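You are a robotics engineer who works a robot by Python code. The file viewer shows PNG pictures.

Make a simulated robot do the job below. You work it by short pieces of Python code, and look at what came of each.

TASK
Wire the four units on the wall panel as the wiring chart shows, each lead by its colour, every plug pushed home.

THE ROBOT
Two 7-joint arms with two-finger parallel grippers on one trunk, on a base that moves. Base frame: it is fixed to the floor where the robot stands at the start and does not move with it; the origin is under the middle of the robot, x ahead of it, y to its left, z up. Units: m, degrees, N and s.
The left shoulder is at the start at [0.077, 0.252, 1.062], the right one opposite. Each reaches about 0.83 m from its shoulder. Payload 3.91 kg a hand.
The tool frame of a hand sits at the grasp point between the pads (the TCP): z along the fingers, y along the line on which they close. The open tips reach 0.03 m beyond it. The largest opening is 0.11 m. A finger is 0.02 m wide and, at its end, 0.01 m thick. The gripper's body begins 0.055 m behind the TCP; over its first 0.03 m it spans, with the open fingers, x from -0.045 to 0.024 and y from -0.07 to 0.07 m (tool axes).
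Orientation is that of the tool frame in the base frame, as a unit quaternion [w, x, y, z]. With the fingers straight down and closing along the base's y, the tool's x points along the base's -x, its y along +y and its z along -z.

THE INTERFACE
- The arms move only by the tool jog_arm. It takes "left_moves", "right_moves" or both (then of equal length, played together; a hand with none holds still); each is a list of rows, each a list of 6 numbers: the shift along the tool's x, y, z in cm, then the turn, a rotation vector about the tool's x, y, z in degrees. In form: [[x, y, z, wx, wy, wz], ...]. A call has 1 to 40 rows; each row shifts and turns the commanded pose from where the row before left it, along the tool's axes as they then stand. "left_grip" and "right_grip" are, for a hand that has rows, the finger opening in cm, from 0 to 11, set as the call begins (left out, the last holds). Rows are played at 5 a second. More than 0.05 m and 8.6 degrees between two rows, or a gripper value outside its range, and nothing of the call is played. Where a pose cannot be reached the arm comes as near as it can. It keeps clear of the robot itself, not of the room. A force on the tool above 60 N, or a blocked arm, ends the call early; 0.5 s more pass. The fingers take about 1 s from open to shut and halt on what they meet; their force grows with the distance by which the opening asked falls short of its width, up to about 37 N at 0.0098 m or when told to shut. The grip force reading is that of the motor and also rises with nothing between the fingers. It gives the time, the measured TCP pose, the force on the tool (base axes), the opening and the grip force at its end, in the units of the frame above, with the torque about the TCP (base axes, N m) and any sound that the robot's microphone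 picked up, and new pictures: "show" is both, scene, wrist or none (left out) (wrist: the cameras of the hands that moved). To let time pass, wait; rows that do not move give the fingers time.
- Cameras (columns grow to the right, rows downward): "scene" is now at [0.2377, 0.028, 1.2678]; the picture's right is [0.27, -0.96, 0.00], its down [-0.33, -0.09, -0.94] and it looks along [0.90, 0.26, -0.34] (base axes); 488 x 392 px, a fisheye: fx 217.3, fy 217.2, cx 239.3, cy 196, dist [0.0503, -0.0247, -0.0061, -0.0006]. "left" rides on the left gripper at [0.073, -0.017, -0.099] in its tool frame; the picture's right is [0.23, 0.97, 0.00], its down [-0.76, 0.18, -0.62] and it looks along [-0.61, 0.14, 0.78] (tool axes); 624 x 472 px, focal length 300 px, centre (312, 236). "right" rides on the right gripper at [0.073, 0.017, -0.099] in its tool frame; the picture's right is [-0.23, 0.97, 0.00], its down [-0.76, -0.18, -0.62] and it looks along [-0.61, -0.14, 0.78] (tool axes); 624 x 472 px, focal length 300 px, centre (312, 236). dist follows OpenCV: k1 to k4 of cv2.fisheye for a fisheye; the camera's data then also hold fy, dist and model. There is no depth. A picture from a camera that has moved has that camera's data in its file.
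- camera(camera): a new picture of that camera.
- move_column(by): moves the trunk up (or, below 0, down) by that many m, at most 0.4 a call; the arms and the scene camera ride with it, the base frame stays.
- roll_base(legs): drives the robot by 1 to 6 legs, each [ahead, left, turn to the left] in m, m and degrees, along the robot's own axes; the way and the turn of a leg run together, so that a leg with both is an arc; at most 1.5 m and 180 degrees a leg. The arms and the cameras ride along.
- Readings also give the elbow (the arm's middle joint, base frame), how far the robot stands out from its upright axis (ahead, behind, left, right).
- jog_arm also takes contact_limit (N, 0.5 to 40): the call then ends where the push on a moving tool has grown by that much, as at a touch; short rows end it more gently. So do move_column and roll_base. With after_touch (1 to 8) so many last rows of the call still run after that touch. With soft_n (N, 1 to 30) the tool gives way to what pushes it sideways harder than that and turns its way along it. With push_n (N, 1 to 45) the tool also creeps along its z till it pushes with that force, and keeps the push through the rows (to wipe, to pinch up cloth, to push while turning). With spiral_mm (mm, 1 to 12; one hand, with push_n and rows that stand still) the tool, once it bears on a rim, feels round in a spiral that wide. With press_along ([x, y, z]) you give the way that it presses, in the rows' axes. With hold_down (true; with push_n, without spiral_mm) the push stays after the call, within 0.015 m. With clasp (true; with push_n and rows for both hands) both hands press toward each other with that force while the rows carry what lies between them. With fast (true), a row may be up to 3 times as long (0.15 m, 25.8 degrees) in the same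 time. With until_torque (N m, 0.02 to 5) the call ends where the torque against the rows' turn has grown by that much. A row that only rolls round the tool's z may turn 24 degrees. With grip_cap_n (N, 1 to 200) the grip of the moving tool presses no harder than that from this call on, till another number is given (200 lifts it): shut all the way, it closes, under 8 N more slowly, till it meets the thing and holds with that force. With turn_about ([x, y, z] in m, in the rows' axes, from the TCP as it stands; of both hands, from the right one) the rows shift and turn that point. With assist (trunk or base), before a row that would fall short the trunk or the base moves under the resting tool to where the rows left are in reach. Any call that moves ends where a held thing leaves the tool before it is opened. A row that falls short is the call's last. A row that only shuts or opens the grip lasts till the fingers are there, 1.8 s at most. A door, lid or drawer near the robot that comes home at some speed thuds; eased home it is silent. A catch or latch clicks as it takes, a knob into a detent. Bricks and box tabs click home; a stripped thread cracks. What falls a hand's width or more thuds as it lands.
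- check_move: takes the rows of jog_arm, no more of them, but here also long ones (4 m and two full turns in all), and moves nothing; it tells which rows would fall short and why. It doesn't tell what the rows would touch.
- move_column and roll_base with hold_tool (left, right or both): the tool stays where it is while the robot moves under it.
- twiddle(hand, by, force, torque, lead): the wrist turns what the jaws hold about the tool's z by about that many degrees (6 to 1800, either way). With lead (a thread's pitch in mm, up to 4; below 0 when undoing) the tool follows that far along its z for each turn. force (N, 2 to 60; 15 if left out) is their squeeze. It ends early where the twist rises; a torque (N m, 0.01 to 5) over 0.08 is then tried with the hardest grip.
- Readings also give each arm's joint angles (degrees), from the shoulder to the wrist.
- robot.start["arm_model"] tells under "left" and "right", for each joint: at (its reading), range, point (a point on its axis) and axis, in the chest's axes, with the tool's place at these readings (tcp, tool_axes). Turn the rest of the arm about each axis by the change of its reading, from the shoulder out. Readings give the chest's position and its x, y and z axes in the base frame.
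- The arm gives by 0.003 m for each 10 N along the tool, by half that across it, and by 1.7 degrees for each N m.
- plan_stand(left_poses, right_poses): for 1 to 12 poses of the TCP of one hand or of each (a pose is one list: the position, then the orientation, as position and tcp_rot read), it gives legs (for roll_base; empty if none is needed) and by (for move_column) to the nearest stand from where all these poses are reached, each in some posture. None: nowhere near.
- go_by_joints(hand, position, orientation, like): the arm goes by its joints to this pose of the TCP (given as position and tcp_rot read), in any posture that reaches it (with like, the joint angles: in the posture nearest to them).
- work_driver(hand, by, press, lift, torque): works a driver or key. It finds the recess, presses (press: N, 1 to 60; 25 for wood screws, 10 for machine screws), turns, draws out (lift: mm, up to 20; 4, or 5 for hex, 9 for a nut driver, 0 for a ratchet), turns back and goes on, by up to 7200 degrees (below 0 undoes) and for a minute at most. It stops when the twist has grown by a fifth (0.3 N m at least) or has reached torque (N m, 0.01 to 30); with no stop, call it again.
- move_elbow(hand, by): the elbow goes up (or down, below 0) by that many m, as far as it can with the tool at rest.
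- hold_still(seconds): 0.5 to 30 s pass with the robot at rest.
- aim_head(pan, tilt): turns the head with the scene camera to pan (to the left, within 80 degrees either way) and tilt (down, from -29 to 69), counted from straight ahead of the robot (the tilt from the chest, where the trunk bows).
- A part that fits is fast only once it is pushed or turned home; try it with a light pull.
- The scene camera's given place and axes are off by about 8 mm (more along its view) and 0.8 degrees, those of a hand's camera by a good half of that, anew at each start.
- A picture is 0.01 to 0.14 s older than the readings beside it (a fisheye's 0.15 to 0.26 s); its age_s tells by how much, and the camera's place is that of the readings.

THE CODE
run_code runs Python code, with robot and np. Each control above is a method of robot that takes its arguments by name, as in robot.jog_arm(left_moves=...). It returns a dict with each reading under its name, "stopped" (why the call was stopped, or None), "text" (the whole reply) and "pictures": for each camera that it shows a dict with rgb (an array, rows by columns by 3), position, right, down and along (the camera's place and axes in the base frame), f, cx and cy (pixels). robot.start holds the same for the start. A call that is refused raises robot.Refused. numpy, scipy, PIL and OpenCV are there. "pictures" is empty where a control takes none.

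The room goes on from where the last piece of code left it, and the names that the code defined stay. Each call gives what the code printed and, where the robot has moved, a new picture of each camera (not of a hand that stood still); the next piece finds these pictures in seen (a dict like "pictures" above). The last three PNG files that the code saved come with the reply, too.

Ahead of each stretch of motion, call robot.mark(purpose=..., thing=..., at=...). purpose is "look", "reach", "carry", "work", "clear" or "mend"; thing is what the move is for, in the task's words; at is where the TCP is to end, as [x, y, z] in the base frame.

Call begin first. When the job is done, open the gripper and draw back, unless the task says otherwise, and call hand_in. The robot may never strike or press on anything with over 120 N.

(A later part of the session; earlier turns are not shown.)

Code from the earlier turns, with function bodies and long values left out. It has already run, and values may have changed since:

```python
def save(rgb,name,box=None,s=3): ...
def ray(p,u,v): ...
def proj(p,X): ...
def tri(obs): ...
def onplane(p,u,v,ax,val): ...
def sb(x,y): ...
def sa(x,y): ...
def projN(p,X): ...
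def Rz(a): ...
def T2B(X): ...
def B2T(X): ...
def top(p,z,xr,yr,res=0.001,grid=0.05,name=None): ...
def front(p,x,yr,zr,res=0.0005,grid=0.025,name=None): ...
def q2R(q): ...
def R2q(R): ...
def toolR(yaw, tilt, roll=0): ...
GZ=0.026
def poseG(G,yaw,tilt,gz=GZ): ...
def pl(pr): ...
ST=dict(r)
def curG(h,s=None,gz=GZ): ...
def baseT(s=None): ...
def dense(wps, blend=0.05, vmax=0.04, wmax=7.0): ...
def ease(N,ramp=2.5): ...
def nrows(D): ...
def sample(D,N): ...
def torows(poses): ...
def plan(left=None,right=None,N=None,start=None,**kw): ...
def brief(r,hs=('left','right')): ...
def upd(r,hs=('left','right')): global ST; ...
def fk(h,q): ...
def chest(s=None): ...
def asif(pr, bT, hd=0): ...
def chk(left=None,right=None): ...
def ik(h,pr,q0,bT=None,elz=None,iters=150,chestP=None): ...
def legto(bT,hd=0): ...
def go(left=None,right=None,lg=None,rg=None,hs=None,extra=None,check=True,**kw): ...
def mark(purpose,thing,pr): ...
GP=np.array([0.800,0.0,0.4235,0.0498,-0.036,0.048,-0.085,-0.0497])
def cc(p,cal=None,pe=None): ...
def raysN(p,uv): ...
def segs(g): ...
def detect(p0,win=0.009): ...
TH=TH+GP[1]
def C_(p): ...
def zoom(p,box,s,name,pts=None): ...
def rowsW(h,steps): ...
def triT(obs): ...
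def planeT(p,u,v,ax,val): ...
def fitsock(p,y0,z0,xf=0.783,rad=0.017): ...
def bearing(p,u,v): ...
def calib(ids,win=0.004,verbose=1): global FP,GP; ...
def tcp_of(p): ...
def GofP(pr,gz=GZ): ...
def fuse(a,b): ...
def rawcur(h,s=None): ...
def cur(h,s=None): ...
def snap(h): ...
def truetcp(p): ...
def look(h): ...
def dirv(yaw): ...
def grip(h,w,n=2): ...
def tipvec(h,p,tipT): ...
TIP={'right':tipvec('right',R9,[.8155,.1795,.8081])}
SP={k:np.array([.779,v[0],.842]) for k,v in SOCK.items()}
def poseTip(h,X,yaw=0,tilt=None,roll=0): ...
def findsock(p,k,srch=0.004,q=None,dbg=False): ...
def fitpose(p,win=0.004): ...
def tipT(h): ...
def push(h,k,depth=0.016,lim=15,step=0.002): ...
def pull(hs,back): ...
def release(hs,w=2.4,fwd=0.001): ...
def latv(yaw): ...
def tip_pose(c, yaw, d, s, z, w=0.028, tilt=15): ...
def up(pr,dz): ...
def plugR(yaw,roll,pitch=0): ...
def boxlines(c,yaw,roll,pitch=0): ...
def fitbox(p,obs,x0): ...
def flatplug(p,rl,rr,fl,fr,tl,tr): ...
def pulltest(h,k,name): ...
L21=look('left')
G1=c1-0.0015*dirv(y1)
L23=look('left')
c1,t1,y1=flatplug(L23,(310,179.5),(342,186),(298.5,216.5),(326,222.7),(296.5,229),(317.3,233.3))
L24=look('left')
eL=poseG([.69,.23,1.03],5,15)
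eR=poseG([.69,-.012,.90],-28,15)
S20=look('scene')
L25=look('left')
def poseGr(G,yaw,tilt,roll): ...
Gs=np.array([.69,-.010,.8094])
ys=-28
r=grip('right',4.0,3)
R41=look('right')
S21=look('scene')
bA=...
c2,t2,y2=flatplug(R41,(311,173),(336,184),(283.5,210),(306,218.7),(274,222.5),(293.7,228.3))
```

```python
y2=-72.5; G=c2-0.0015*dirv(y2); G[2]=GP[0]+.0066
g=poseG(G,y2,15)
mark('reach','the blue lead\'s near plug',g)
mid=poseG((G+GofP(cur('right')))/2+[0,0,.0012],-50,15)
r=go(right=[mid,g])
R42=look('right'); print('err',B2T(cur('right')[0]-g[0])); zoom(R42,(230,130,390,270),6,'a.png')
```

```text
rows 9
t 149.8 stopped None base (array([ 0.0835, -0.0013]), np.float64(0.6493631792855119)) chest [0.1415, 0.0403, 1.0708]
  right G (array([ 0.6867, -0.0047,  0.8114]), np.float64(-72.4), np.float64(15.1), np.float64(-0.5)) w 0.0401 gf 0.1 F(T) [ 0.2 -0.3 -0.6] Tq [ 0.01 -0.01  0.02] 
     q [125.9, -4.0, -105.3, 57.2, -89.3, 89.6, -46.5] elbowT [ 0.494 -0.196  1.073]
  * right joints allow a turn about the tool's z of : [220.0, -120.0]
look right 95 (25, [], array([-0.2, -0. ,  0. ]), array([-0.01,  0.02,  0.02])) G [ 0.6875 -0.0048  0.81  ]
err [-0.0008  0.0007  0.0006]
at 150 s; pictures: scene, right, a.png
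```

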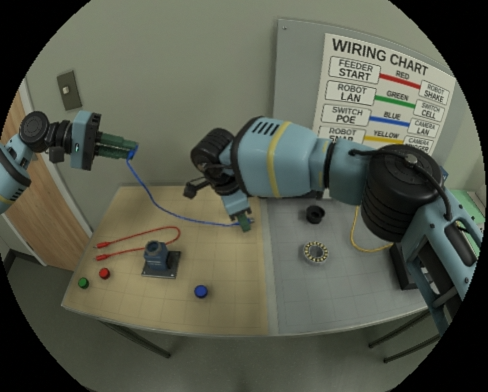

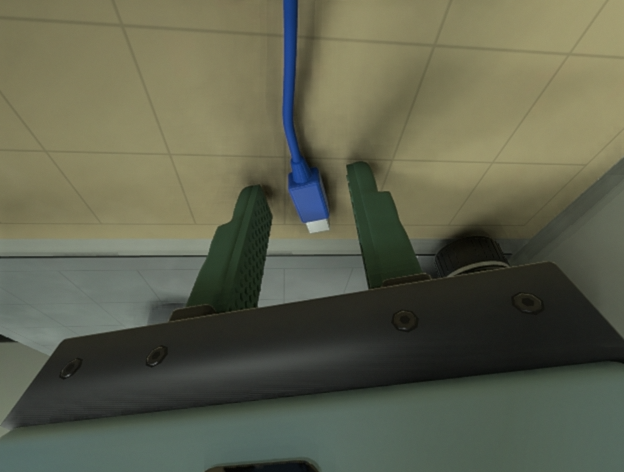

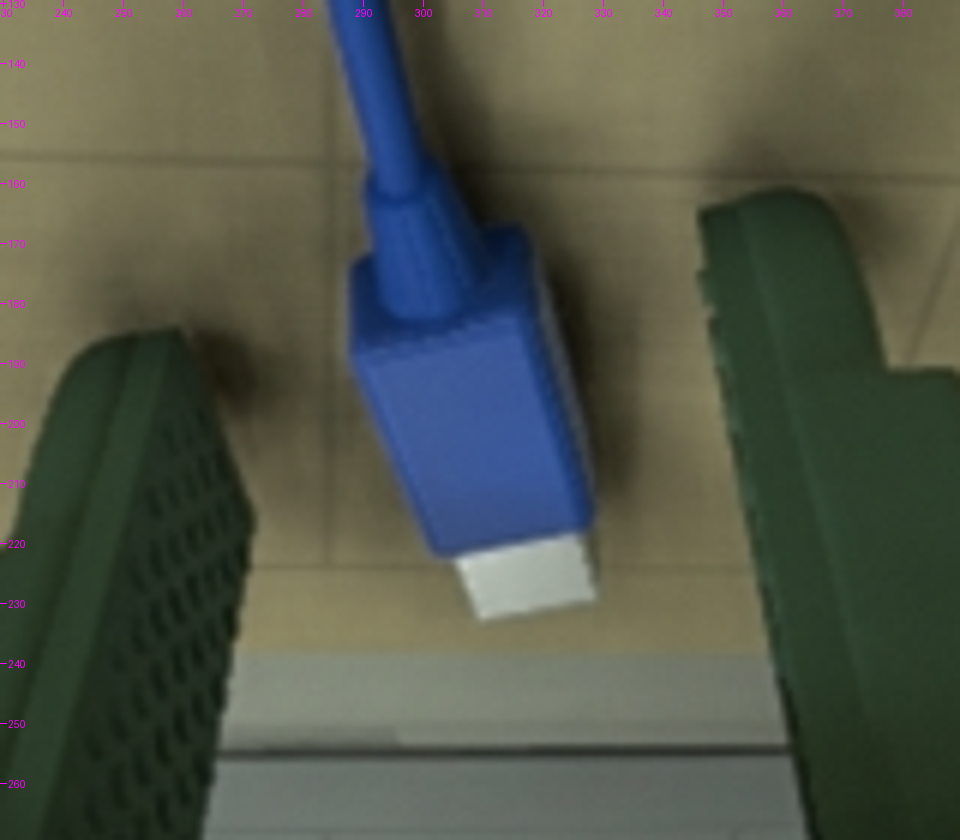

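```python
c2,t2,y2=flatplug(R42,(287.7,188.5),(319.5,181.5),(301.7,222.7),(329,217.3),(309.7,232.8),(329.3,229.3))
r=robot.jog_arm(right_moves=rowsW('right',[[0.0004,-0.0004,-.0007],[0,0,0]]),right_grip=0); upd(r,['right'])
R43=look('right'); assert r['right_gripper_width']>0.0125
TIP['right']=tipvec('right',R43,t2); print(TIP)
eL=poseG([.645,-.02,1.07],0,15); eR=poseG([.645,-.245,1.07],0,15)
mark('carry','the blue lead',eL)
r=go(right=[poseG(G+[0,-.003,.07],-70,15)+(.6,),poseG([.66,-.15,1.0],-35,15),eR],left=[poseGr([.685,.215,1.035],5,15,-45),poseGr([.665,.11,1.07],2,15,-15),eL],N=18)
R44=look('right'); S22=snap('scene')
zoom(R43,(230,130,390,270),6,'a.png');zoom(R44,(230,130,390,270),6,'b.png')
```

```text
c [ 0.6892 -0.0072  0.8084] tip [ 0.6964 -0.0313  0.8084] yaw -73.3 len 0.0254 w 0.0146 nose w 0.011 c-tip 0.0252
t 150.7 stopped None base (array([ 0.0835, -0.0013]), np.float64(0.6493631792855119)) chest [0.1413, 0.0403, 1.0709]
  right G (array([ 0.6876, -0.0047,  0.8104]), np.float64(-72.3), np.float64(15.0), np.float64(-0.4)) w 0.0139 gf 37.0 F(T) [-0.9  1.7  1.5] Tq [ 0.03 -0.01 -0.02] 
     q [125.8, -3.9, -105.2, 57.0, -89.3, 89.5, -46.7] elbowT [ 0.494 -0.196  1.073]
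  * right joints allow a turn about the tool's z of : [220.0, -120.0]
look right 96 (24, [], array([0. , 0.4, 1. ]), array([-0.  , -0.02, -0.01])) G [ 0.6881 -0.0052  0.8098]
{'right': array([-0.0261,  0.    ,  0.0345]), 'left': array([-0.0268,  0.    ,  0.0338])}
rows 18
t 154.8 stopped None base (array([ 0.0835, -0.0013]), np.float64(0.6493631792855119)) chest [0.1414, 0.0407, 1.0744]
  left G (array([ 0.6452, -0.0213,  1.0684]), np.float64(0.0), np.float64(15.2), np.float64(-0.0)) w 0.0139 gf 36.6 F(T) [ 0.1  0.6 -1.5] Tq [ 0.04 -0.    0.02] 
     q [146.5, 4.8, -86.4, 73.3, 97.5, -96.6, 68.7] elbowT [0.465 0.25  1.201]
  right G (array([ 0.6456, -0.2459,  1.0703]), np.float64(-0.1), np.float64(15.1), np.float64(-0.1)) w 0.0139 gf 37.2 F(T) [-0.   0.3  0.7] Tq [-0.02 -0.03  0.  ] 
     q [148.3, 45.2, -88.7, 95.9, -81.4, 98.3, -128.0] elbowT [ 0.4   -0.467  1.174]
  * left joints allow a turn about the tool's z of : [240.0, -100.0]
  * right joints allow a turn about the tool's z of : [300.0, -40.0]
look right 97 (47, ['START', 'SHAKE'], array([ 0.4, -0. , -0.4]), array([-0.  , -0.01, -0.01])) G [ 0.6446 -0.2457  1.0698]
at 155 s; pictures: scene, right, left, a.png, b.png
```

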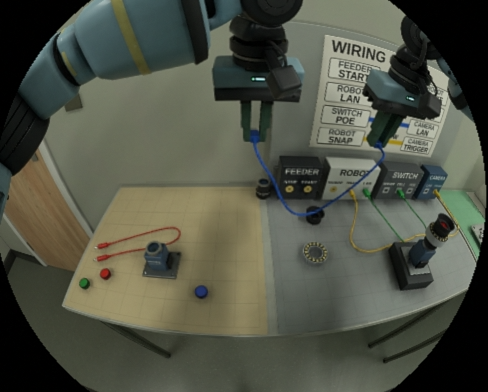

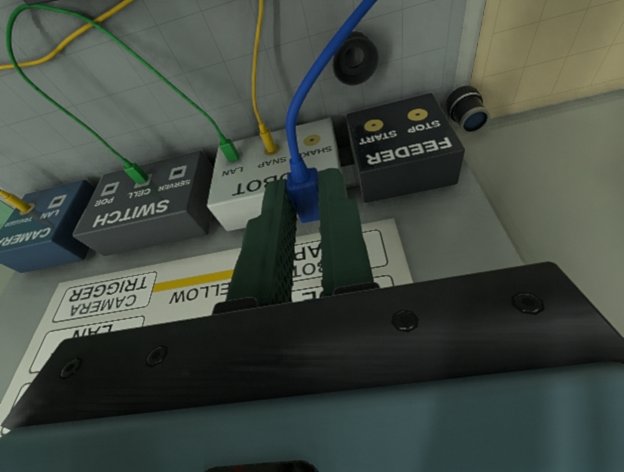

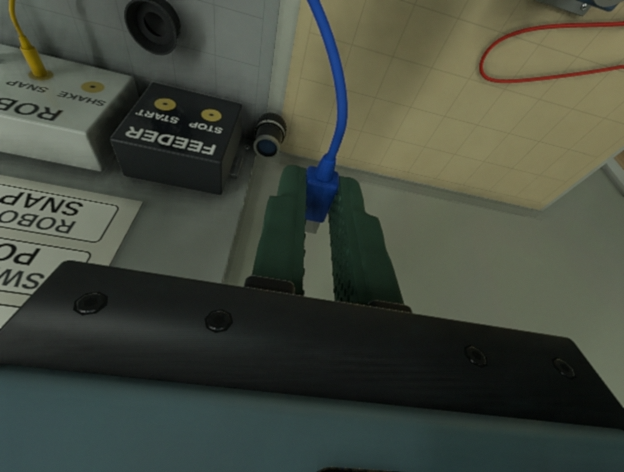

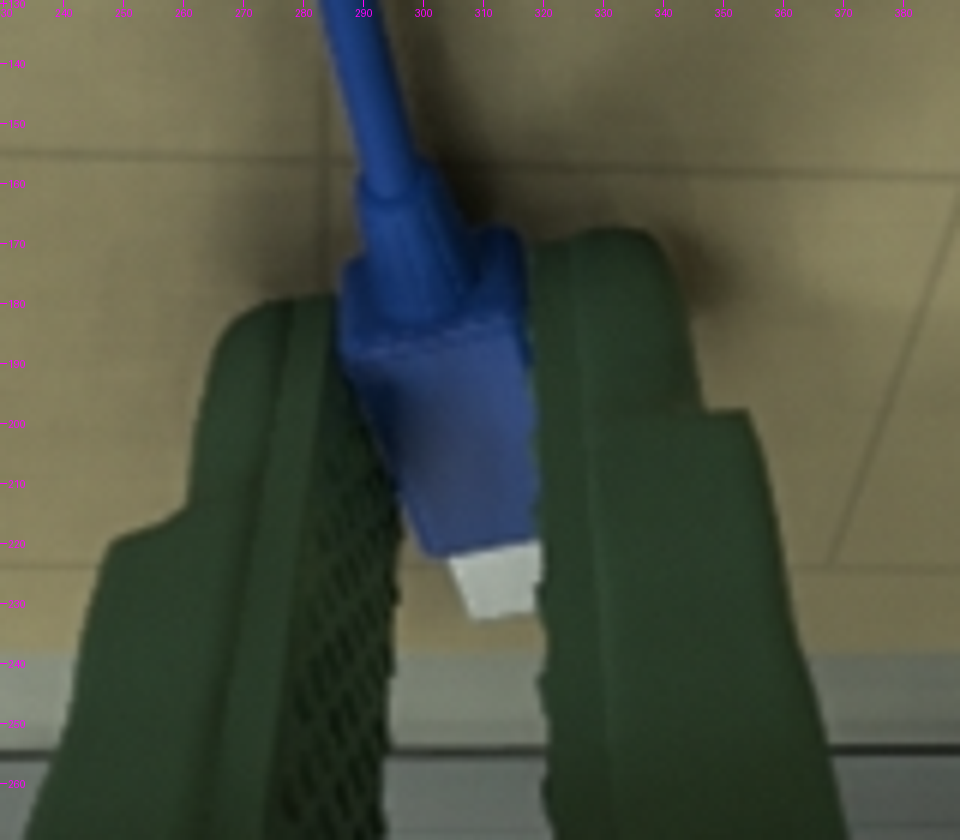

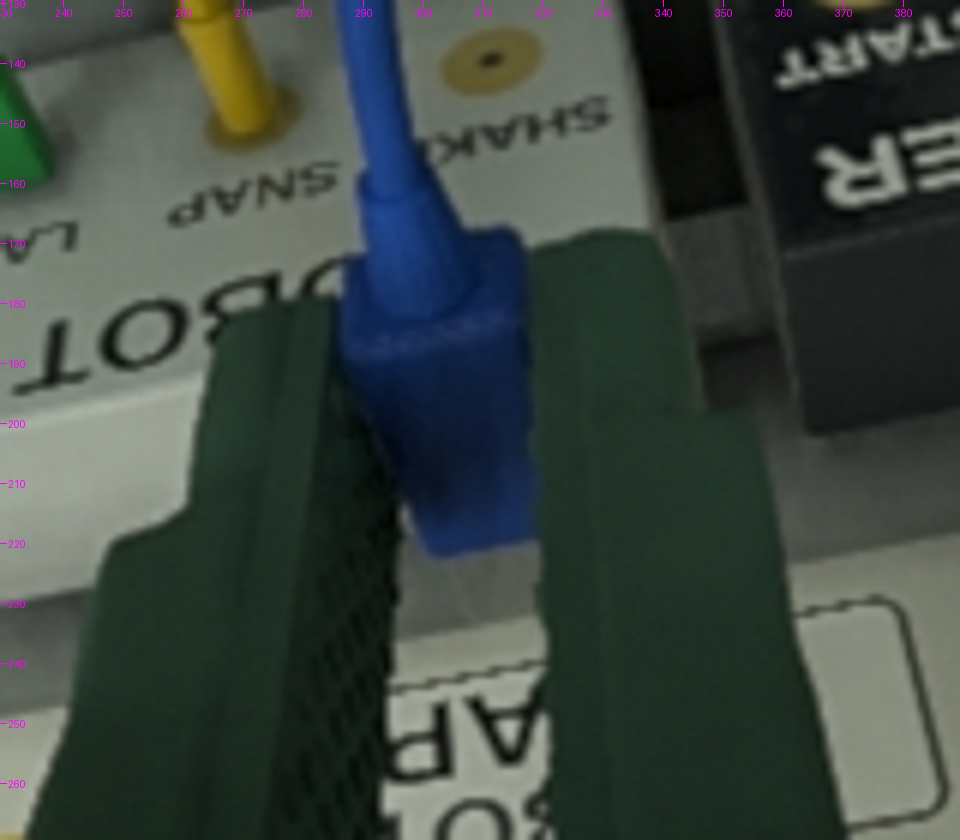

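```python
pL=poseTip('left',SP['POE']-[.007,0,0])
mark('carry','the blue lead, to SWITCH POE and CAMERA LAN',pL)
l1=legto((0.16,-0.06)); 
d=Rz(-TH)@T2B([0,-0.405,0])
r=robot.roll_base(legs=[l1,[float(d[0]),float(d[1]),0.0]]); upd(r); print(r['stands out'])
L26=look('left'); R45=look('right')
def armpts(h,q):
    c,C=chest(); p,R,pts,_=fk(h,q); return B2T(c+C@pts[1]),B2T(c+C@pts[3]),B2T(c+C@pts[5])
def standclear(h,q):
    s,e,w=armpts(h,q); best=9
    for a,b in((s,e),(e,w)):
        for t in np.linspace(0,1,21):
            X=a+(b-a)*t; rr=max(0,np.hypot(X[0]-.522,X[1]+.413)-.035); dz=max(0,X[2]-.995); best=min(best,np.hypot(rr,dz))
    return round(best,3)
q=np.array(ST['left_joint angles'])
for G_ in ([.72,-.52,1.0],[.718,-.548,.90],[.72,-.548,.86],[.757,-.548,.853]):
    for dz in (-.02,.02):
        q_,e,el=ik('left',poseG(G_,0,15),q,None,G_[2]+.21+dz); print(G_,dz,q_.round(0),round(e,1),B2T(el).round(2),standclear('left',q_))
```

```text
t 159.9 stopped None base (array([ 0.163 , -0.4757]), np.float64(-0.1506368207144888)) chest [0.3497, -0.3893, 1.0738]
  left G (array([ 0.7217, -0.5003,  1.0692]), np.float64(-0.8), np.float64(15.2), np.float64(-0.0)) w 0.0139 gf 36.7 F(T) [0.4 0.5 0.2] Tq [-0.01  0.03 -0.01] 
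     q [146.5, 4.9, -86.4, 73.4, 97.6, -96.6, 68.8] elbowT [ 0.545 -0.224  1.2  ]
  right G (array([ 0.7172, -0.7235,  1.0705]), np.float64(-0.9), np.float64(15.1), np.float64(-0.1)) w 0.0139 gf 36.9 F(T) [0.7 0.4 0.2] Tq [-0.02  0.02 -0.01] 
     q [148.3, 45.2, -88.7, 96.0, -81.4, 98.4, -127.8] elbowT [ 0.468 -0.944  1.177]
[0.579, 0.311, 0.319, 0.535]
look left 99 (11, ['SERVER', 'POE', 'CLAN'], array([ 0.6, -0.3,  0.9]), array([-0.01, -0.08, -0.  ])) G [ 0.7213 -0.4992  1.068 ]
look right 100 (1, ['POE', 'CLAN'], array([-0.2,  0.2, -0.3]), array([-0.  , -0.01, -0.  ])) G [ 0.7178 -0.7239  1.0702]
[0.72, -0.52, 1.0] -0.02 [145.   3. -95.  77.  99. -87.  74.] 0.0 [ 0.55 -0.23  1.19] 0.212
[0.72, -0.52, 1.0] 0.02 [ 154.    1. -108.   77.  110.  -78.   71.] 0.0 [ 0.53 -0.24  1.23] 0.228
[0.718, -0.548, 0.9] -0.02 [127.  -0. -88.  78.  79. -90.  78.] 0.0 [ 0.57 -0.25  1.09] 0.119
[0.718, -0.548, 0.9] 0.02 [135.  -1. -98.  78.  89. -82.  79.] 0.0 [ 0.57 -0.26  1.13] 0.137
[0.72, -0.548, 0.86] -0.02 [120.  -0. -86.  78.  72. -91.  78.] 0.0 [ 0.57 -0.25  1.05] 0.088
[0.72, -0.548, 0.86] 0.02 [127.  -0. -96.  78.  81. -83.  80.] 0.0 [ 0.57 -0.25  1.09] 0.105
[0.757, -0.548, 0.853] -0.02 [118.  -3. -84.  68.  70. -89.  70.] 0.0 [ 0.57 -0.27  1.04] 0.089
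[0.757, -0.548, 0.853] 0.02 [126.  -3. -96.  68.  82. -81.  72.] 0.0 [ 0.57 -0.27  1.08] 0.107
at 160 s; pictures: scene, right, left
```

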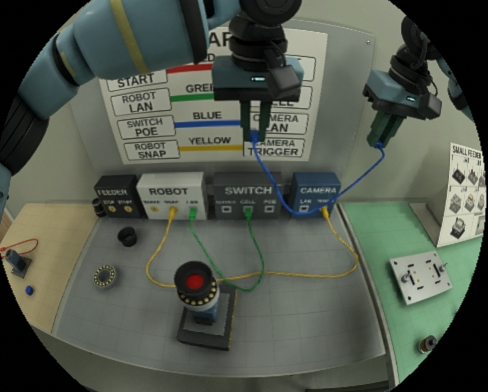

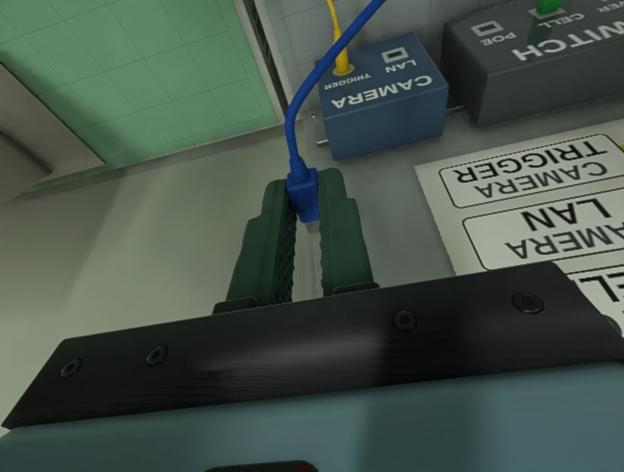

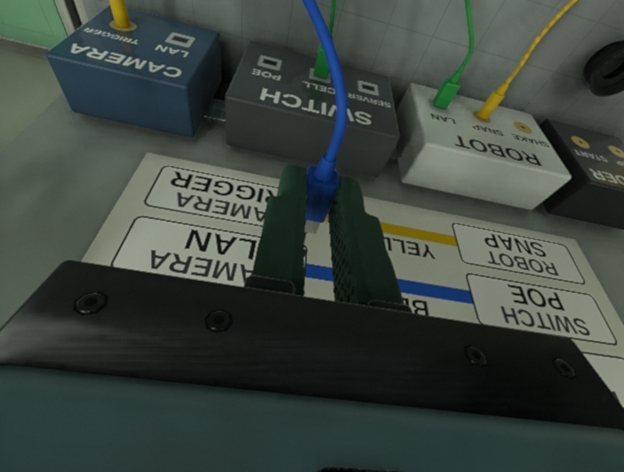

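```python
r=go(left=[poseG([.715,-.545,.97],0,15),poseG([.716,-.548,.868],0,15)+(.7,),pL+(.4,)],right=[poseG([.712,-.745,.98],0,15),poseG([.715,-.745,.915],0,15)+(.5,)],blend=0.03)
print('clear',standclear('left',ST['left_joint angles']))
L27=look('left'); S23=snap('scene')
print(tipT('left')-SP['POE'])
zoom(L27,(240,130,400,290),5,'a.png',[[SP['POE']],[tipT('left')]]); save(S23['rgb'],'b.png',(60,100,440,392),3)
```

```text
rows 11
t 162.6 stopped None base (array([ 0.163 , -0.4759]), np.float64(-0.1506368207144888)) chest [0.3507, -0.3898, 1.0717]
  left G (array([ 0.7369, -0.5491,  0.8533]), np.float64(-0.2), np.float64(15.1), np.float64(-0.1)) w 0.0139 gf 36.7 F(T) [ 0.  -0.3 -0.7] Tq [ 0.02  0.05 -0.04] 
     q [128.9, -1.5, -99.2, 74.4, 84.2, -79.2, 77.1] elbowT [ 0.573 -0.261  1.094]
  right G (array([ 0.716 , -0.7466,  0.9151]), np.float64(0.2), np.float64(15.2), np.float64(-0.0)) w 0.0139 gf 37.2 F(T) [-0.  -0.1 -1. ] Tq [0.   0.04 0.01] 
     q [135.4, 53.8, -95.8, 108.6, -93.6, 83.3, -125.2] elbowT [ 0.454 -0.976  1.11 ]
  * left joints allow a turn about the tool's z of : [250.0, -90.0]
  * right joints allow a turn about the tool's z of : [290.0, -40.0]
clear 0.107
look left 101 (12, ['SERVER', 'CLAN'], array([-0. ,  0.1,  0. ]), array([-0.02, -0.02,  0.04])) G [ 0.7359 -0.5488  0.8529]
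[-0.0074 -0.0008 -0.0002]
at 163 s; pictures: scene, right, left, a.png, b.png
```

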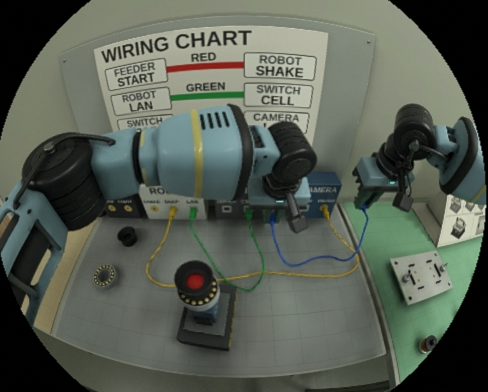

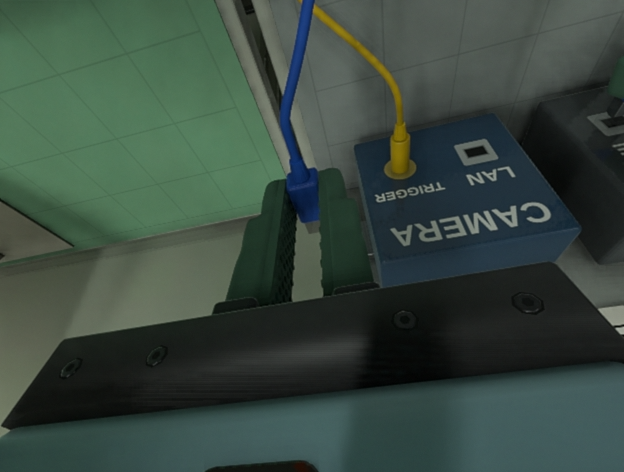

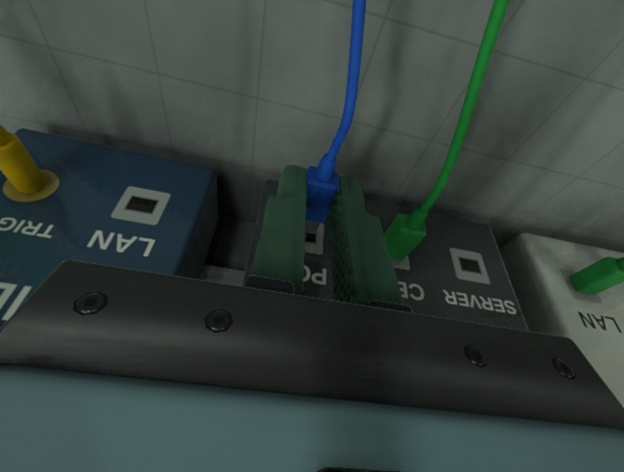

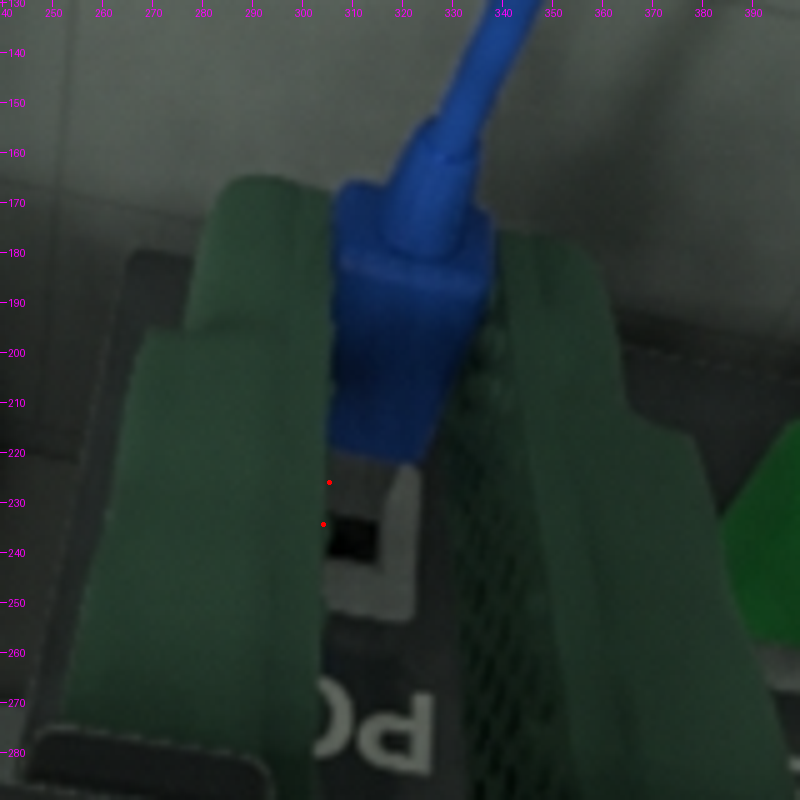

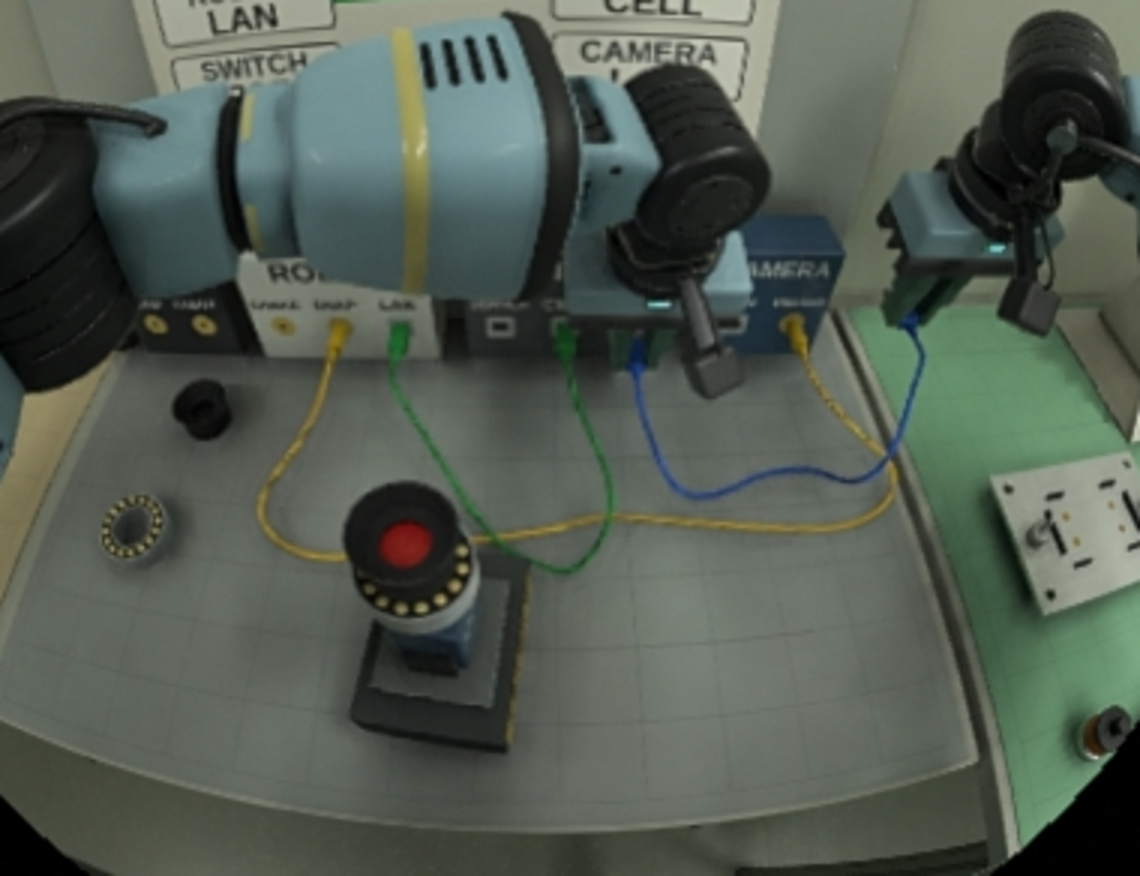

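```python
mark('work','the blue lead\'s plug into SWITCH POE',poseTip('left',SP['POE']+[.012,0,0]))
L28=push('left','POE',depth=0.016)
if 'snap' in str(ST.get('heard')): L29=pulltest('left','POE','the blue lead\'s plug in SWITCH POE')
zoom(L28,(240,130,400,290),5,'a.png')
```

```text
t 165.3 stopped None base (array([ 0.163 , -0.4759]), np.float64(-0.1506368207144888)) chest [0.3501, -0.389, 1.0732]
  left G (array([ 0.7551, -0.5484,  0.8534]), np.float64(0.1), np.float64(14.3), np.float64(0.2)) w 0.0139 gf 37.1 F(T) [-11.4   2.6   1.5] Tq [0.05 0.27 0.06] 
     q [127.9, -3.2, -98.5, 67.7, 84.8, -79.7, 72.4] elbowT [ 0.565 -0.271  1.089]
  * left joints allow a turn about the tool's z of : [240.0, -100.0]
  * heard : snap
look left 103 (9, ['SERVER', 'CLAN'], array([-0.4,  0.2,  0.2]), array([-0.04, -0.02, -0.1 ])) G [ 0.7549 -0.5483  0.8534]
tip-socket [ 0.0116 -0.0001 -0.0001]
t 166.6 stopped None base (array([ 0.1631, -0.4759]), np.float64(-0.1506368207144888)) chest [0.3508, -0.3894, 1.0722]
  left G (array([ 0.7552, -0.5484,  0.853 ]), np.float64(0.1), np.float64(15.2), np.float64(-0.2)) w 0.0139 gf 36.6 F(T) [ 2.3 -3.6 -0.1] Tq [-0.07 -0.04 -0.09] 
     q [128.0, -2.5, -98.5, 69.5, 83.9, -79.1, 73.6] elbowT [ 0.57  -0.267  1.091]
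  * left_mean force : [3.13, -1.43, -0.52]
  * right_mean force : [-0.15, 0.31, 0.04]
  * left joints allow a turn about the tool's z of : [240.0, -100.0]
left mean F(T) [ 2.59 -2.27 -0.52]
look left 104 (9, ['SERVER', 'CLAN'], array([-0.1, -0.1,  0.2]), array([-0.04, -0.05, -0.03])) G [ 0.7548 -0.5483  0.853 ]
[ 0.0115 -0.0001 -0.    ]
at 167 s; pictures: scene, left, a.png
```

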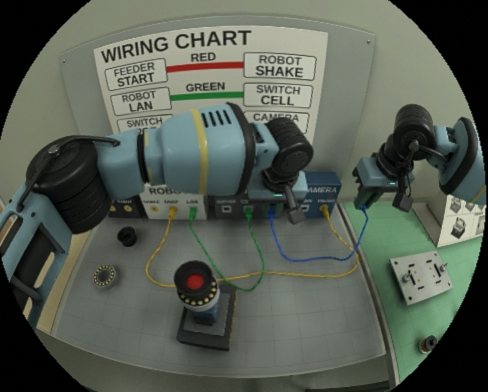

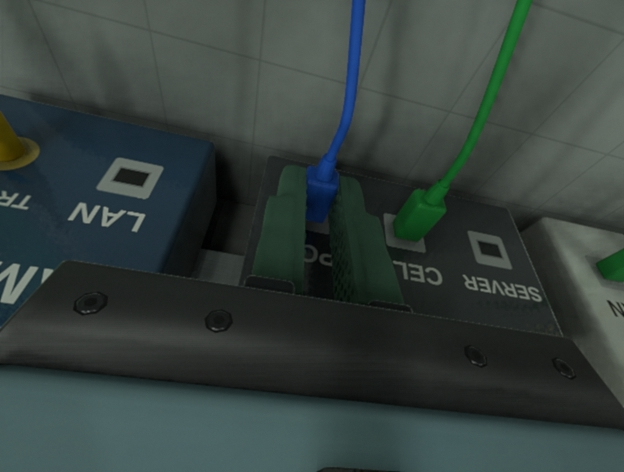

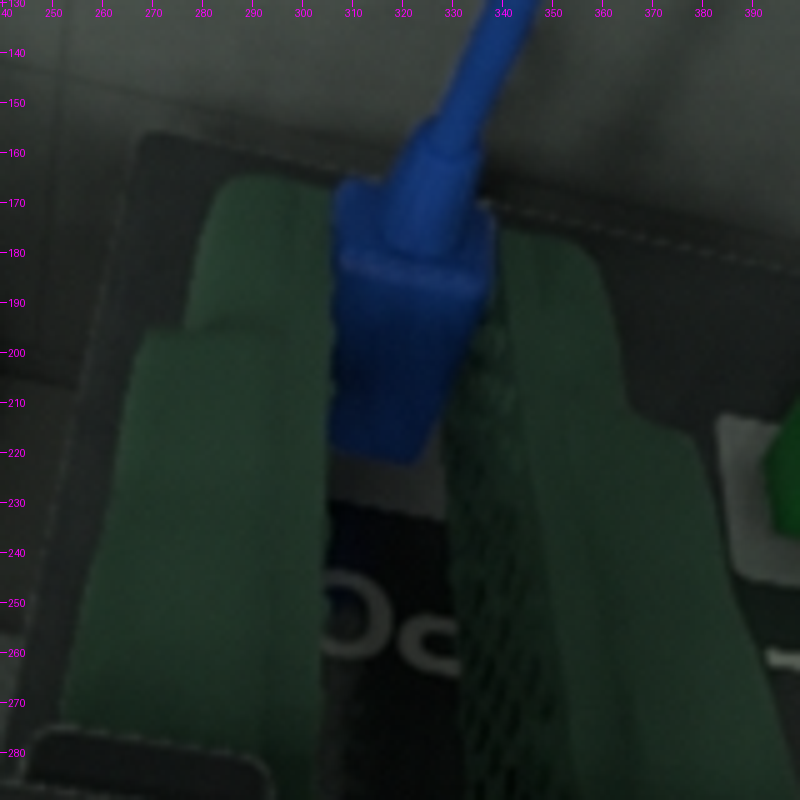

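```python
eL=poseG([.68,-.19,1.01],50,15); pR=poseTip('right',SP['CLAN']-[.007,0,0])
mark('clear','the blue lead\'s plug in SWITCH POE',eL)
release(['left'],w=2.5,fwd=.001)
mark('carry','the blue lead\'s plug, to CAMERA LAN',pR)
r=go(left=[poseG([.745,-.548,.91],0,15)+(.5,),poseG([.725,-.46,1.01],8,15),eL],right=[poseG([.713,-.725,.915],0,15)+(.07,),poseG([.712,-.64,.905],0,15)+(.6,),poseG([.715,-.635,.858],0,15)+(.5,),pR+(.3,)],lg=2.2,blend=0.03)
R46=look('right'); print(tipT('right')-SP['CLAN']); S24=snap('scene')
zoom(R46,(230,130,390,290),5,'a.png',[[SP['CLAN']],[tipT('right')]]); save(S24['rgb'],'b.png',(60,100,440,392),3)
```

```text
t 167.3 stopped None base (array([ 0.163 , -0.4759]), np.float64(-0.1506368207144888)) chest [0.3504, -0.3893, 1.0722]
  left G (array([ 0.7555, -0.5481,  0.8534]), np.float64(0.1), np.float64(15.2), np.float64(-0.2)) w 0.0246 gf 0.1 F(T) [0.9 0.2 0.3] Tq [-0.02  0.03  0.02] 
     q [128.0, -2.5, -98.5, 69.5, 83.8, -79.1, 73.5] elbowT [ 0.57  -0.267  1.091]
  * left joints allow a turn about the tool's z of : [240.0, -100.0]
rows 20
t 171.6 stopped None base (array([ 0.163 , -0.4759]), np.float64(-0.1506368207144888)) chest [0.3511, -0.3896, 1.0721]
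  left G (array([ 0.6796, -0.19  ,  1.0122]), np.float64(49.9), np.float64(15.1), np.float64(-0.0)) w 0.0216 gf 0.0 F(T) [1.1 0.7 0.1] Tq [0.03 0.   0.02] 
     q [148.1, 49.0, -95.2, 106.4, 95.6, -103.4, 105.6] elbowT [0.463 0.008 1.162]
  right G (array([ 0.7376, -0.6359,  0.8505]), np.float64(0.1), np.float64(15.0), np.float64(0.2)) w 0.0139 gf 37.3 F(T) [-0.4 -0.8 -0.4] Tq [-0.03 -0.01  0.02] 
     q [128.6, 36.4, -98.3, 102.0, -99.8, 78.0, -113.0] elbowT [ 0.524 -0.903  1.089]
  * left joints allow a turn about the tool's z of : [270.0, -60.0]
  * right joints allow a turn about the tool's z of : [290.0, -60.0]
look right 105 (9, [], array([0.4, 0.3, 0.1]), array([-0.  , -0.01,  0.05])) G [ 0.7376 -0.6354  0.8513]
[-0.0061 -0.0002 -0.0027]
at 172 s; pictures: scene, right, left, a.png, b.png
```

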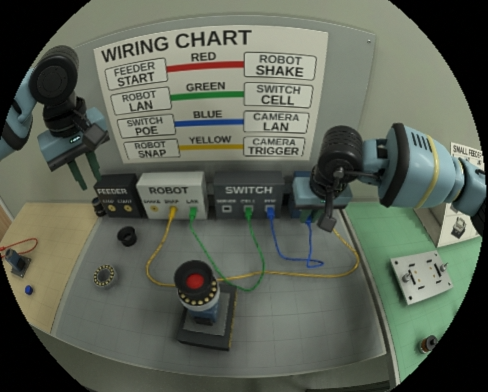

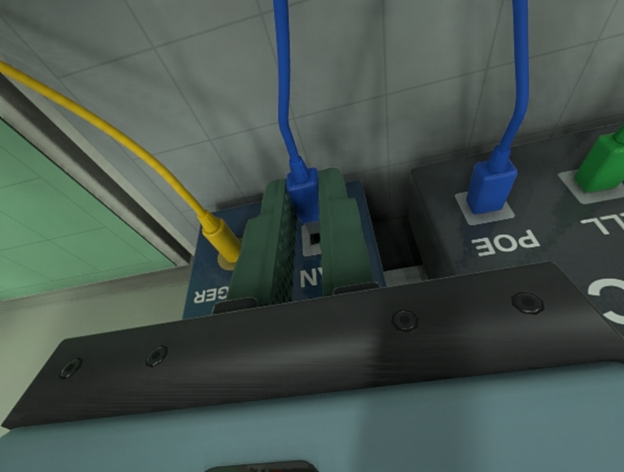

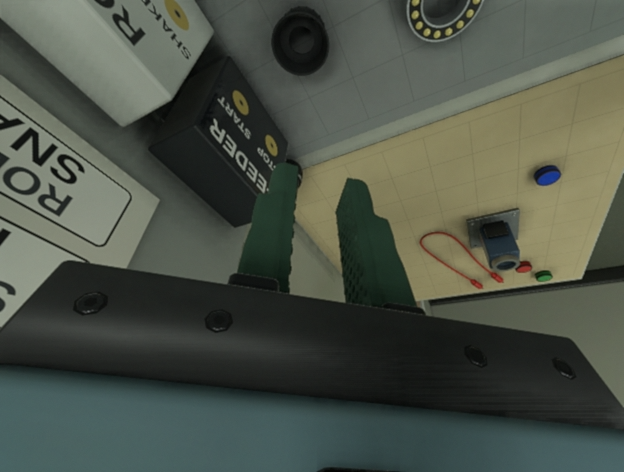

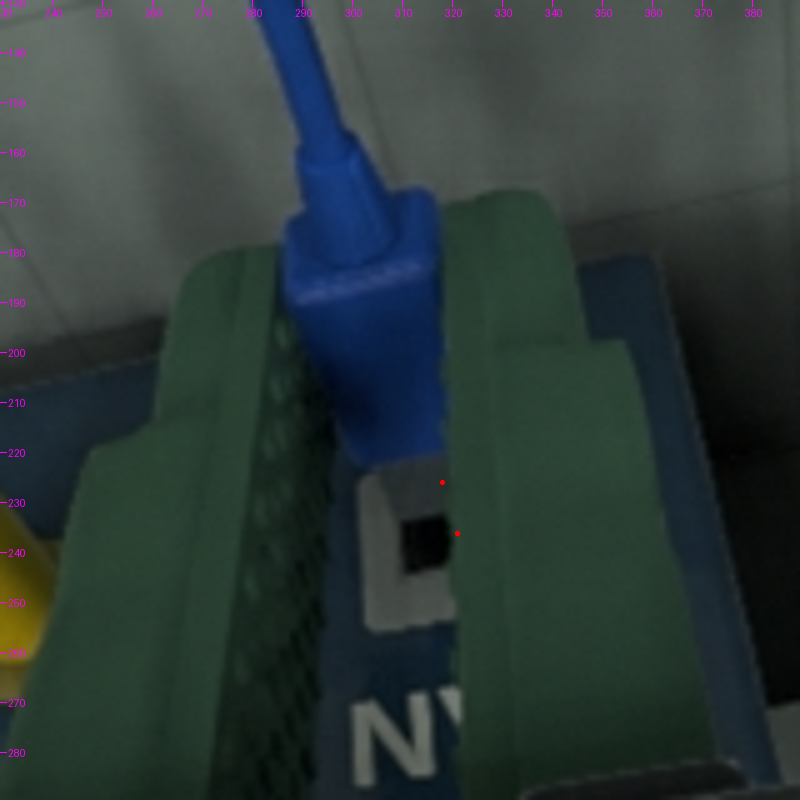

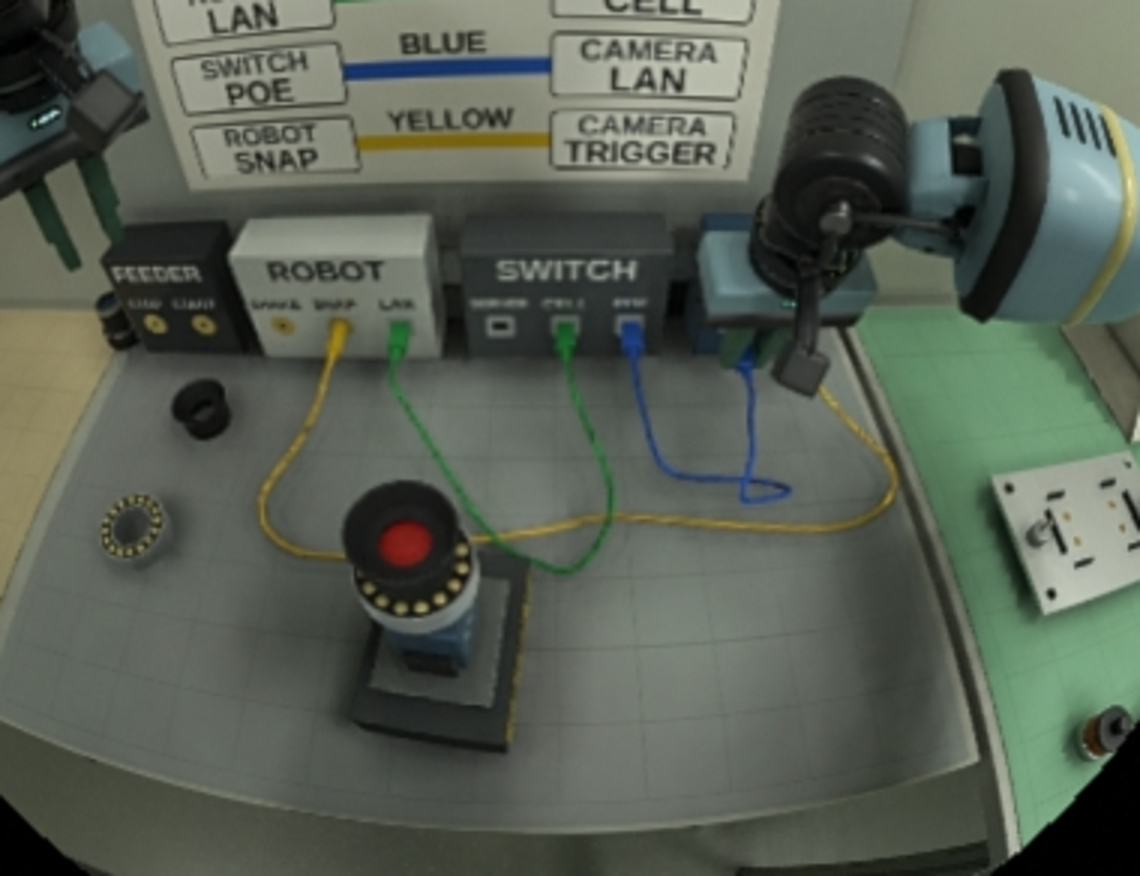

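```python
def push(h,k,depth=0.016,lim=15,step=0.002):
    e=SP[k]-tipT(h); n=int(np.ceil((e[0]+depth)/step)); step=(e[0]+depth+.0005)/n
    steps=[[step*.5,e[1]*.7,e[2]*.7],[step*.5,e[1]*.3,e[2]*.3]]+[[step,0,0]]*(n-1)
    r=robot.jog_arm(**{h+'_moves':rowsW(h,steps)},contact_limit=lim); upd(r,[h]); p=look(h); print('tip-socket',tipT(h)-SP[k]); return p
mark('work','the blue lead\'s plug into CAMERA LAN',poseTip('right',SP['CLAN']+[.012,0,0]))
R47=push('right','CLAN',depth=0.016)
if 'snap' in str(ST.get('heard')): R48=pulltest('right','CLAN','the blue lead\'s plug in CAMERA LAN')
zoom(R47,(230,130,390,290),5,'a.png')
```

```text
t 174.5 stopped None base (array([ 0.163 , -0.4759]), np.float64(-0.1506368207144888)) chest [0.3501, -0.3897, 1.0714]
  right G (array([ 0.755 , -0.6344,  0.8554]), np.float64(0.1), np.float64(14.3), np.float64(0.2)) w 0.0139 gf 37.2 F(T) [-10.5  -1.2   0.1] Tq [-0.03  0.29  0.  ] 
     q [128.3, 34.5, -97.7, 96.8, -98.3, 78.3, -116.6] elbowT [ 0.529 -0.893  1.087]
  * right joints allow a turn about the tool's z of : [290.0, -50.0]
  * heard : snap
look right 107 (8, [], array([-0.8, -0.3,  0.8]), array([ 0.01, -0.01,  0.02])) G [ 0.755  -0.6353  0.8543]
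tip-socket [ 0.0112 -0.0001 -0.    ]
t 175.8 stopped None base (array([ 0.1631, -0.4759]), np.float64(-0.1506368207144888)) chest [0.3512, -0.3899, 1.071]
  right G (array([ 0.755 , -0.6345,  0.8551]), np.float64(0.1), np.float64(15.1), np.float64(0.3)) w 0.0139 gf 36.9 F(T) [ 2.1  0.8 -2.4] Tq [ 0.    0.07 -0.02] 
     q [128.3, 34.9, -97.7, 97.8, -99.1, 78.0, -115.8] elbowT [ 0.53  -0.891  1.086]
  * left_mean force : [0.19, -0.02, 0.19]
  * right_mean force : [2.04, 1.28, -2.76]
  * right joints allow a turn about the tool's z of : [290.0, -50.0]
right mean F(T) [ 2.32  0.64 -2.76]
look right 108 (7, [], array([-0.1, -0. ,  0.2]), array([ 0.01, -0.  ,  0.02])) G [ 0.755  -0.6354  0.854 ]
[ 0.0112 -0.0002  0.    ]
at 176 s; pictures: scene, right, a.png
```

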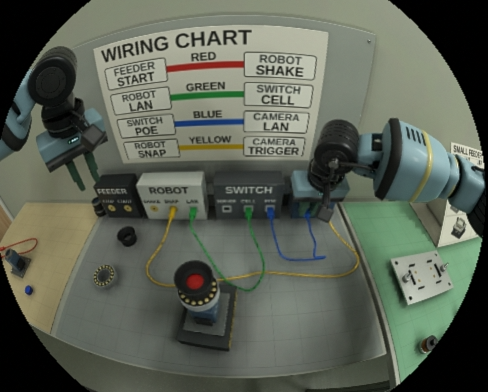

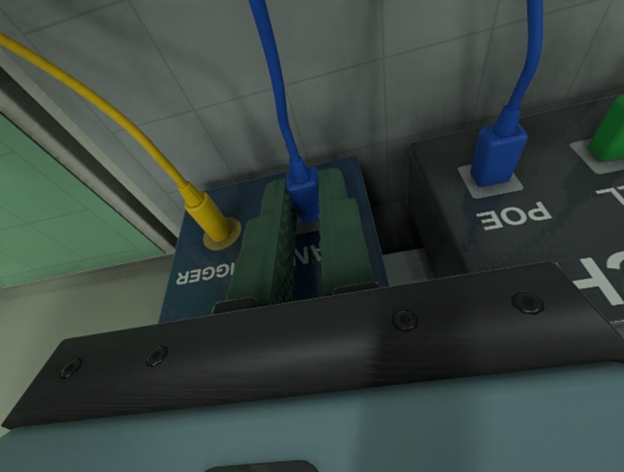

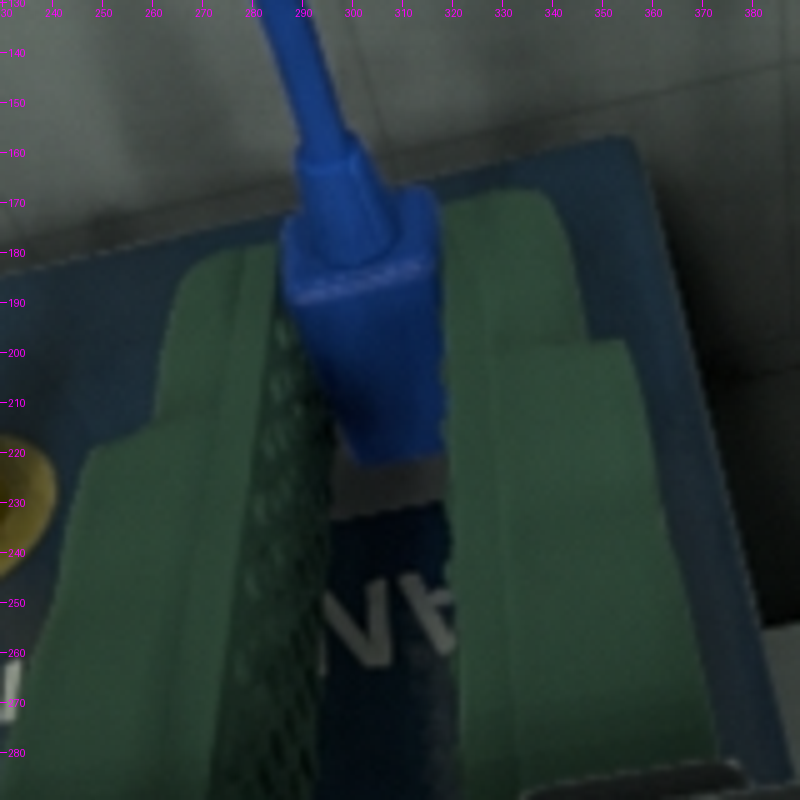

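```python
eR=poseG([.68,-.61,1.04],15,15)
mark('clear','the blue lead\'s plug in CAMERA LAN',eR)
release(['right'],w=2.4,fwd=.001)
r=go(right=[poseG([.744,-.635,.91],0,15)+(.5,),poseG([.71,-.625,1.0],7,15),eR],rg=2.2)
S25=snap('scene'); R49=look('right'); save(S25['rgb'],'a.png',(60,100,440,392),3)
top(C_(L21),GP[0]+.0058,(0.50,0.70),(0.13,0.41),res=0.00025,grid=0.02,name='b.png')
def ik2(h,pr,q0,bT,hd,elz): return ik(h,asif(pr,bT,hd),q0,None,elz)
for bT_,hd in(((0.12,-0.02),30),((0.12,0.0),33),((0.10,-0.02),35)):
    print(bT_,hd)
    for h,G_,y_,q0,ez in(('left',[.559,.342,.809],111,[125,11,-100,99,84,-93,153.],1.06),('right',[.596,.358,.809],111,[125,0,-100,70,85,-75,-20.],1.06),('right',[.70,.10,.98],40,[140,20,-90,90,95,-88,40.],1.16)):
        q_,e,el=ik2(h,poseG(G_,y_,15),np.array(q0),bT_,hd,ez); print('  ',h,q_.round(0),round(e,1))
```

```text
t 176.3 stopped None base (array([ 0.163 , -0.4759]), np.float64(-0.1506368207144888)) chest [0.3503, -0.3893, 1.0719]
  right G (array([ 0.7525, -0.6355,  0.8559]), np.float64(0.0), np.float64(15.1), np.float64(-0.1)) w 0.0238 gf 0.1 F(T) [-0.2  1.   0. ] Tq [ 0.02 -0.01 -0.02] 
     q [128.5, 34.8, -97.8, 97.9, -99.2, 78.4, -115.8] elbowT [ 0.526 -0.891  1.088]
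  * right joints allow a turn about the tool's z of : [290.0, -50.0]
rows 9
t 178.5 stopped None base (array([ 0.163 , -0.4759]), np.float64(-0.1506368207144888)) chest [0.3512, -0.3909, 1.0733]
  right G (array([ 0.6815, -0.6108,  1.0402]), np.float64(14.9), np.float64(14.7), np.float64(0.5)) w 0.0218 gf 0.0 F(T) [-0.8  0.   0.4] Tq [ 0.01 -0.01  0.  ] 
     q [144.9, 36.0, -86.2, 103.8, -79.7, 93.0, -125.7] elbowT [ 0.502 -0.899  1.173]
  * right joints allow a turn about the tool's z of : [300.0, -40.0]
look right 110 (24, ['SERVER'], array([ 0.2,  0.6, -0.5]), array([-0.04, -0.03, -0.01])) G [ 0.6819 -0.6112  1.0402]
(0.12, -0.02) 30
   left [123.  15. -98.  82.  84. -95. 149.] 0.0
   right [ 123.   -2. -100.   58.  102.  -68.  -24.] 0.0
   right [144.  41. -97. 102.  96. -84.  51.] 0.0
(0.12, 0.0) 33
   left [123.   8. -98.  78.  84. -95. 149.] 0.0
   right [123.   8. -99.  70.  98. -67. -17.] 0.0
   right [ 147.   49. -100.  108.   97.  -84.   51.] 0.0
(0.1, -0.02) 35
   left [123.   3. -99.  68.  84. -93. 141.] 0.0
   right [ 123.    7. -100.   63.  100.  -68.  -22.] 0.0
   right [ 147.   48. -101.  103.   96.  -84.   49.] 0.0
at 179 s; pictures: scene, right, a.png, b.png
```

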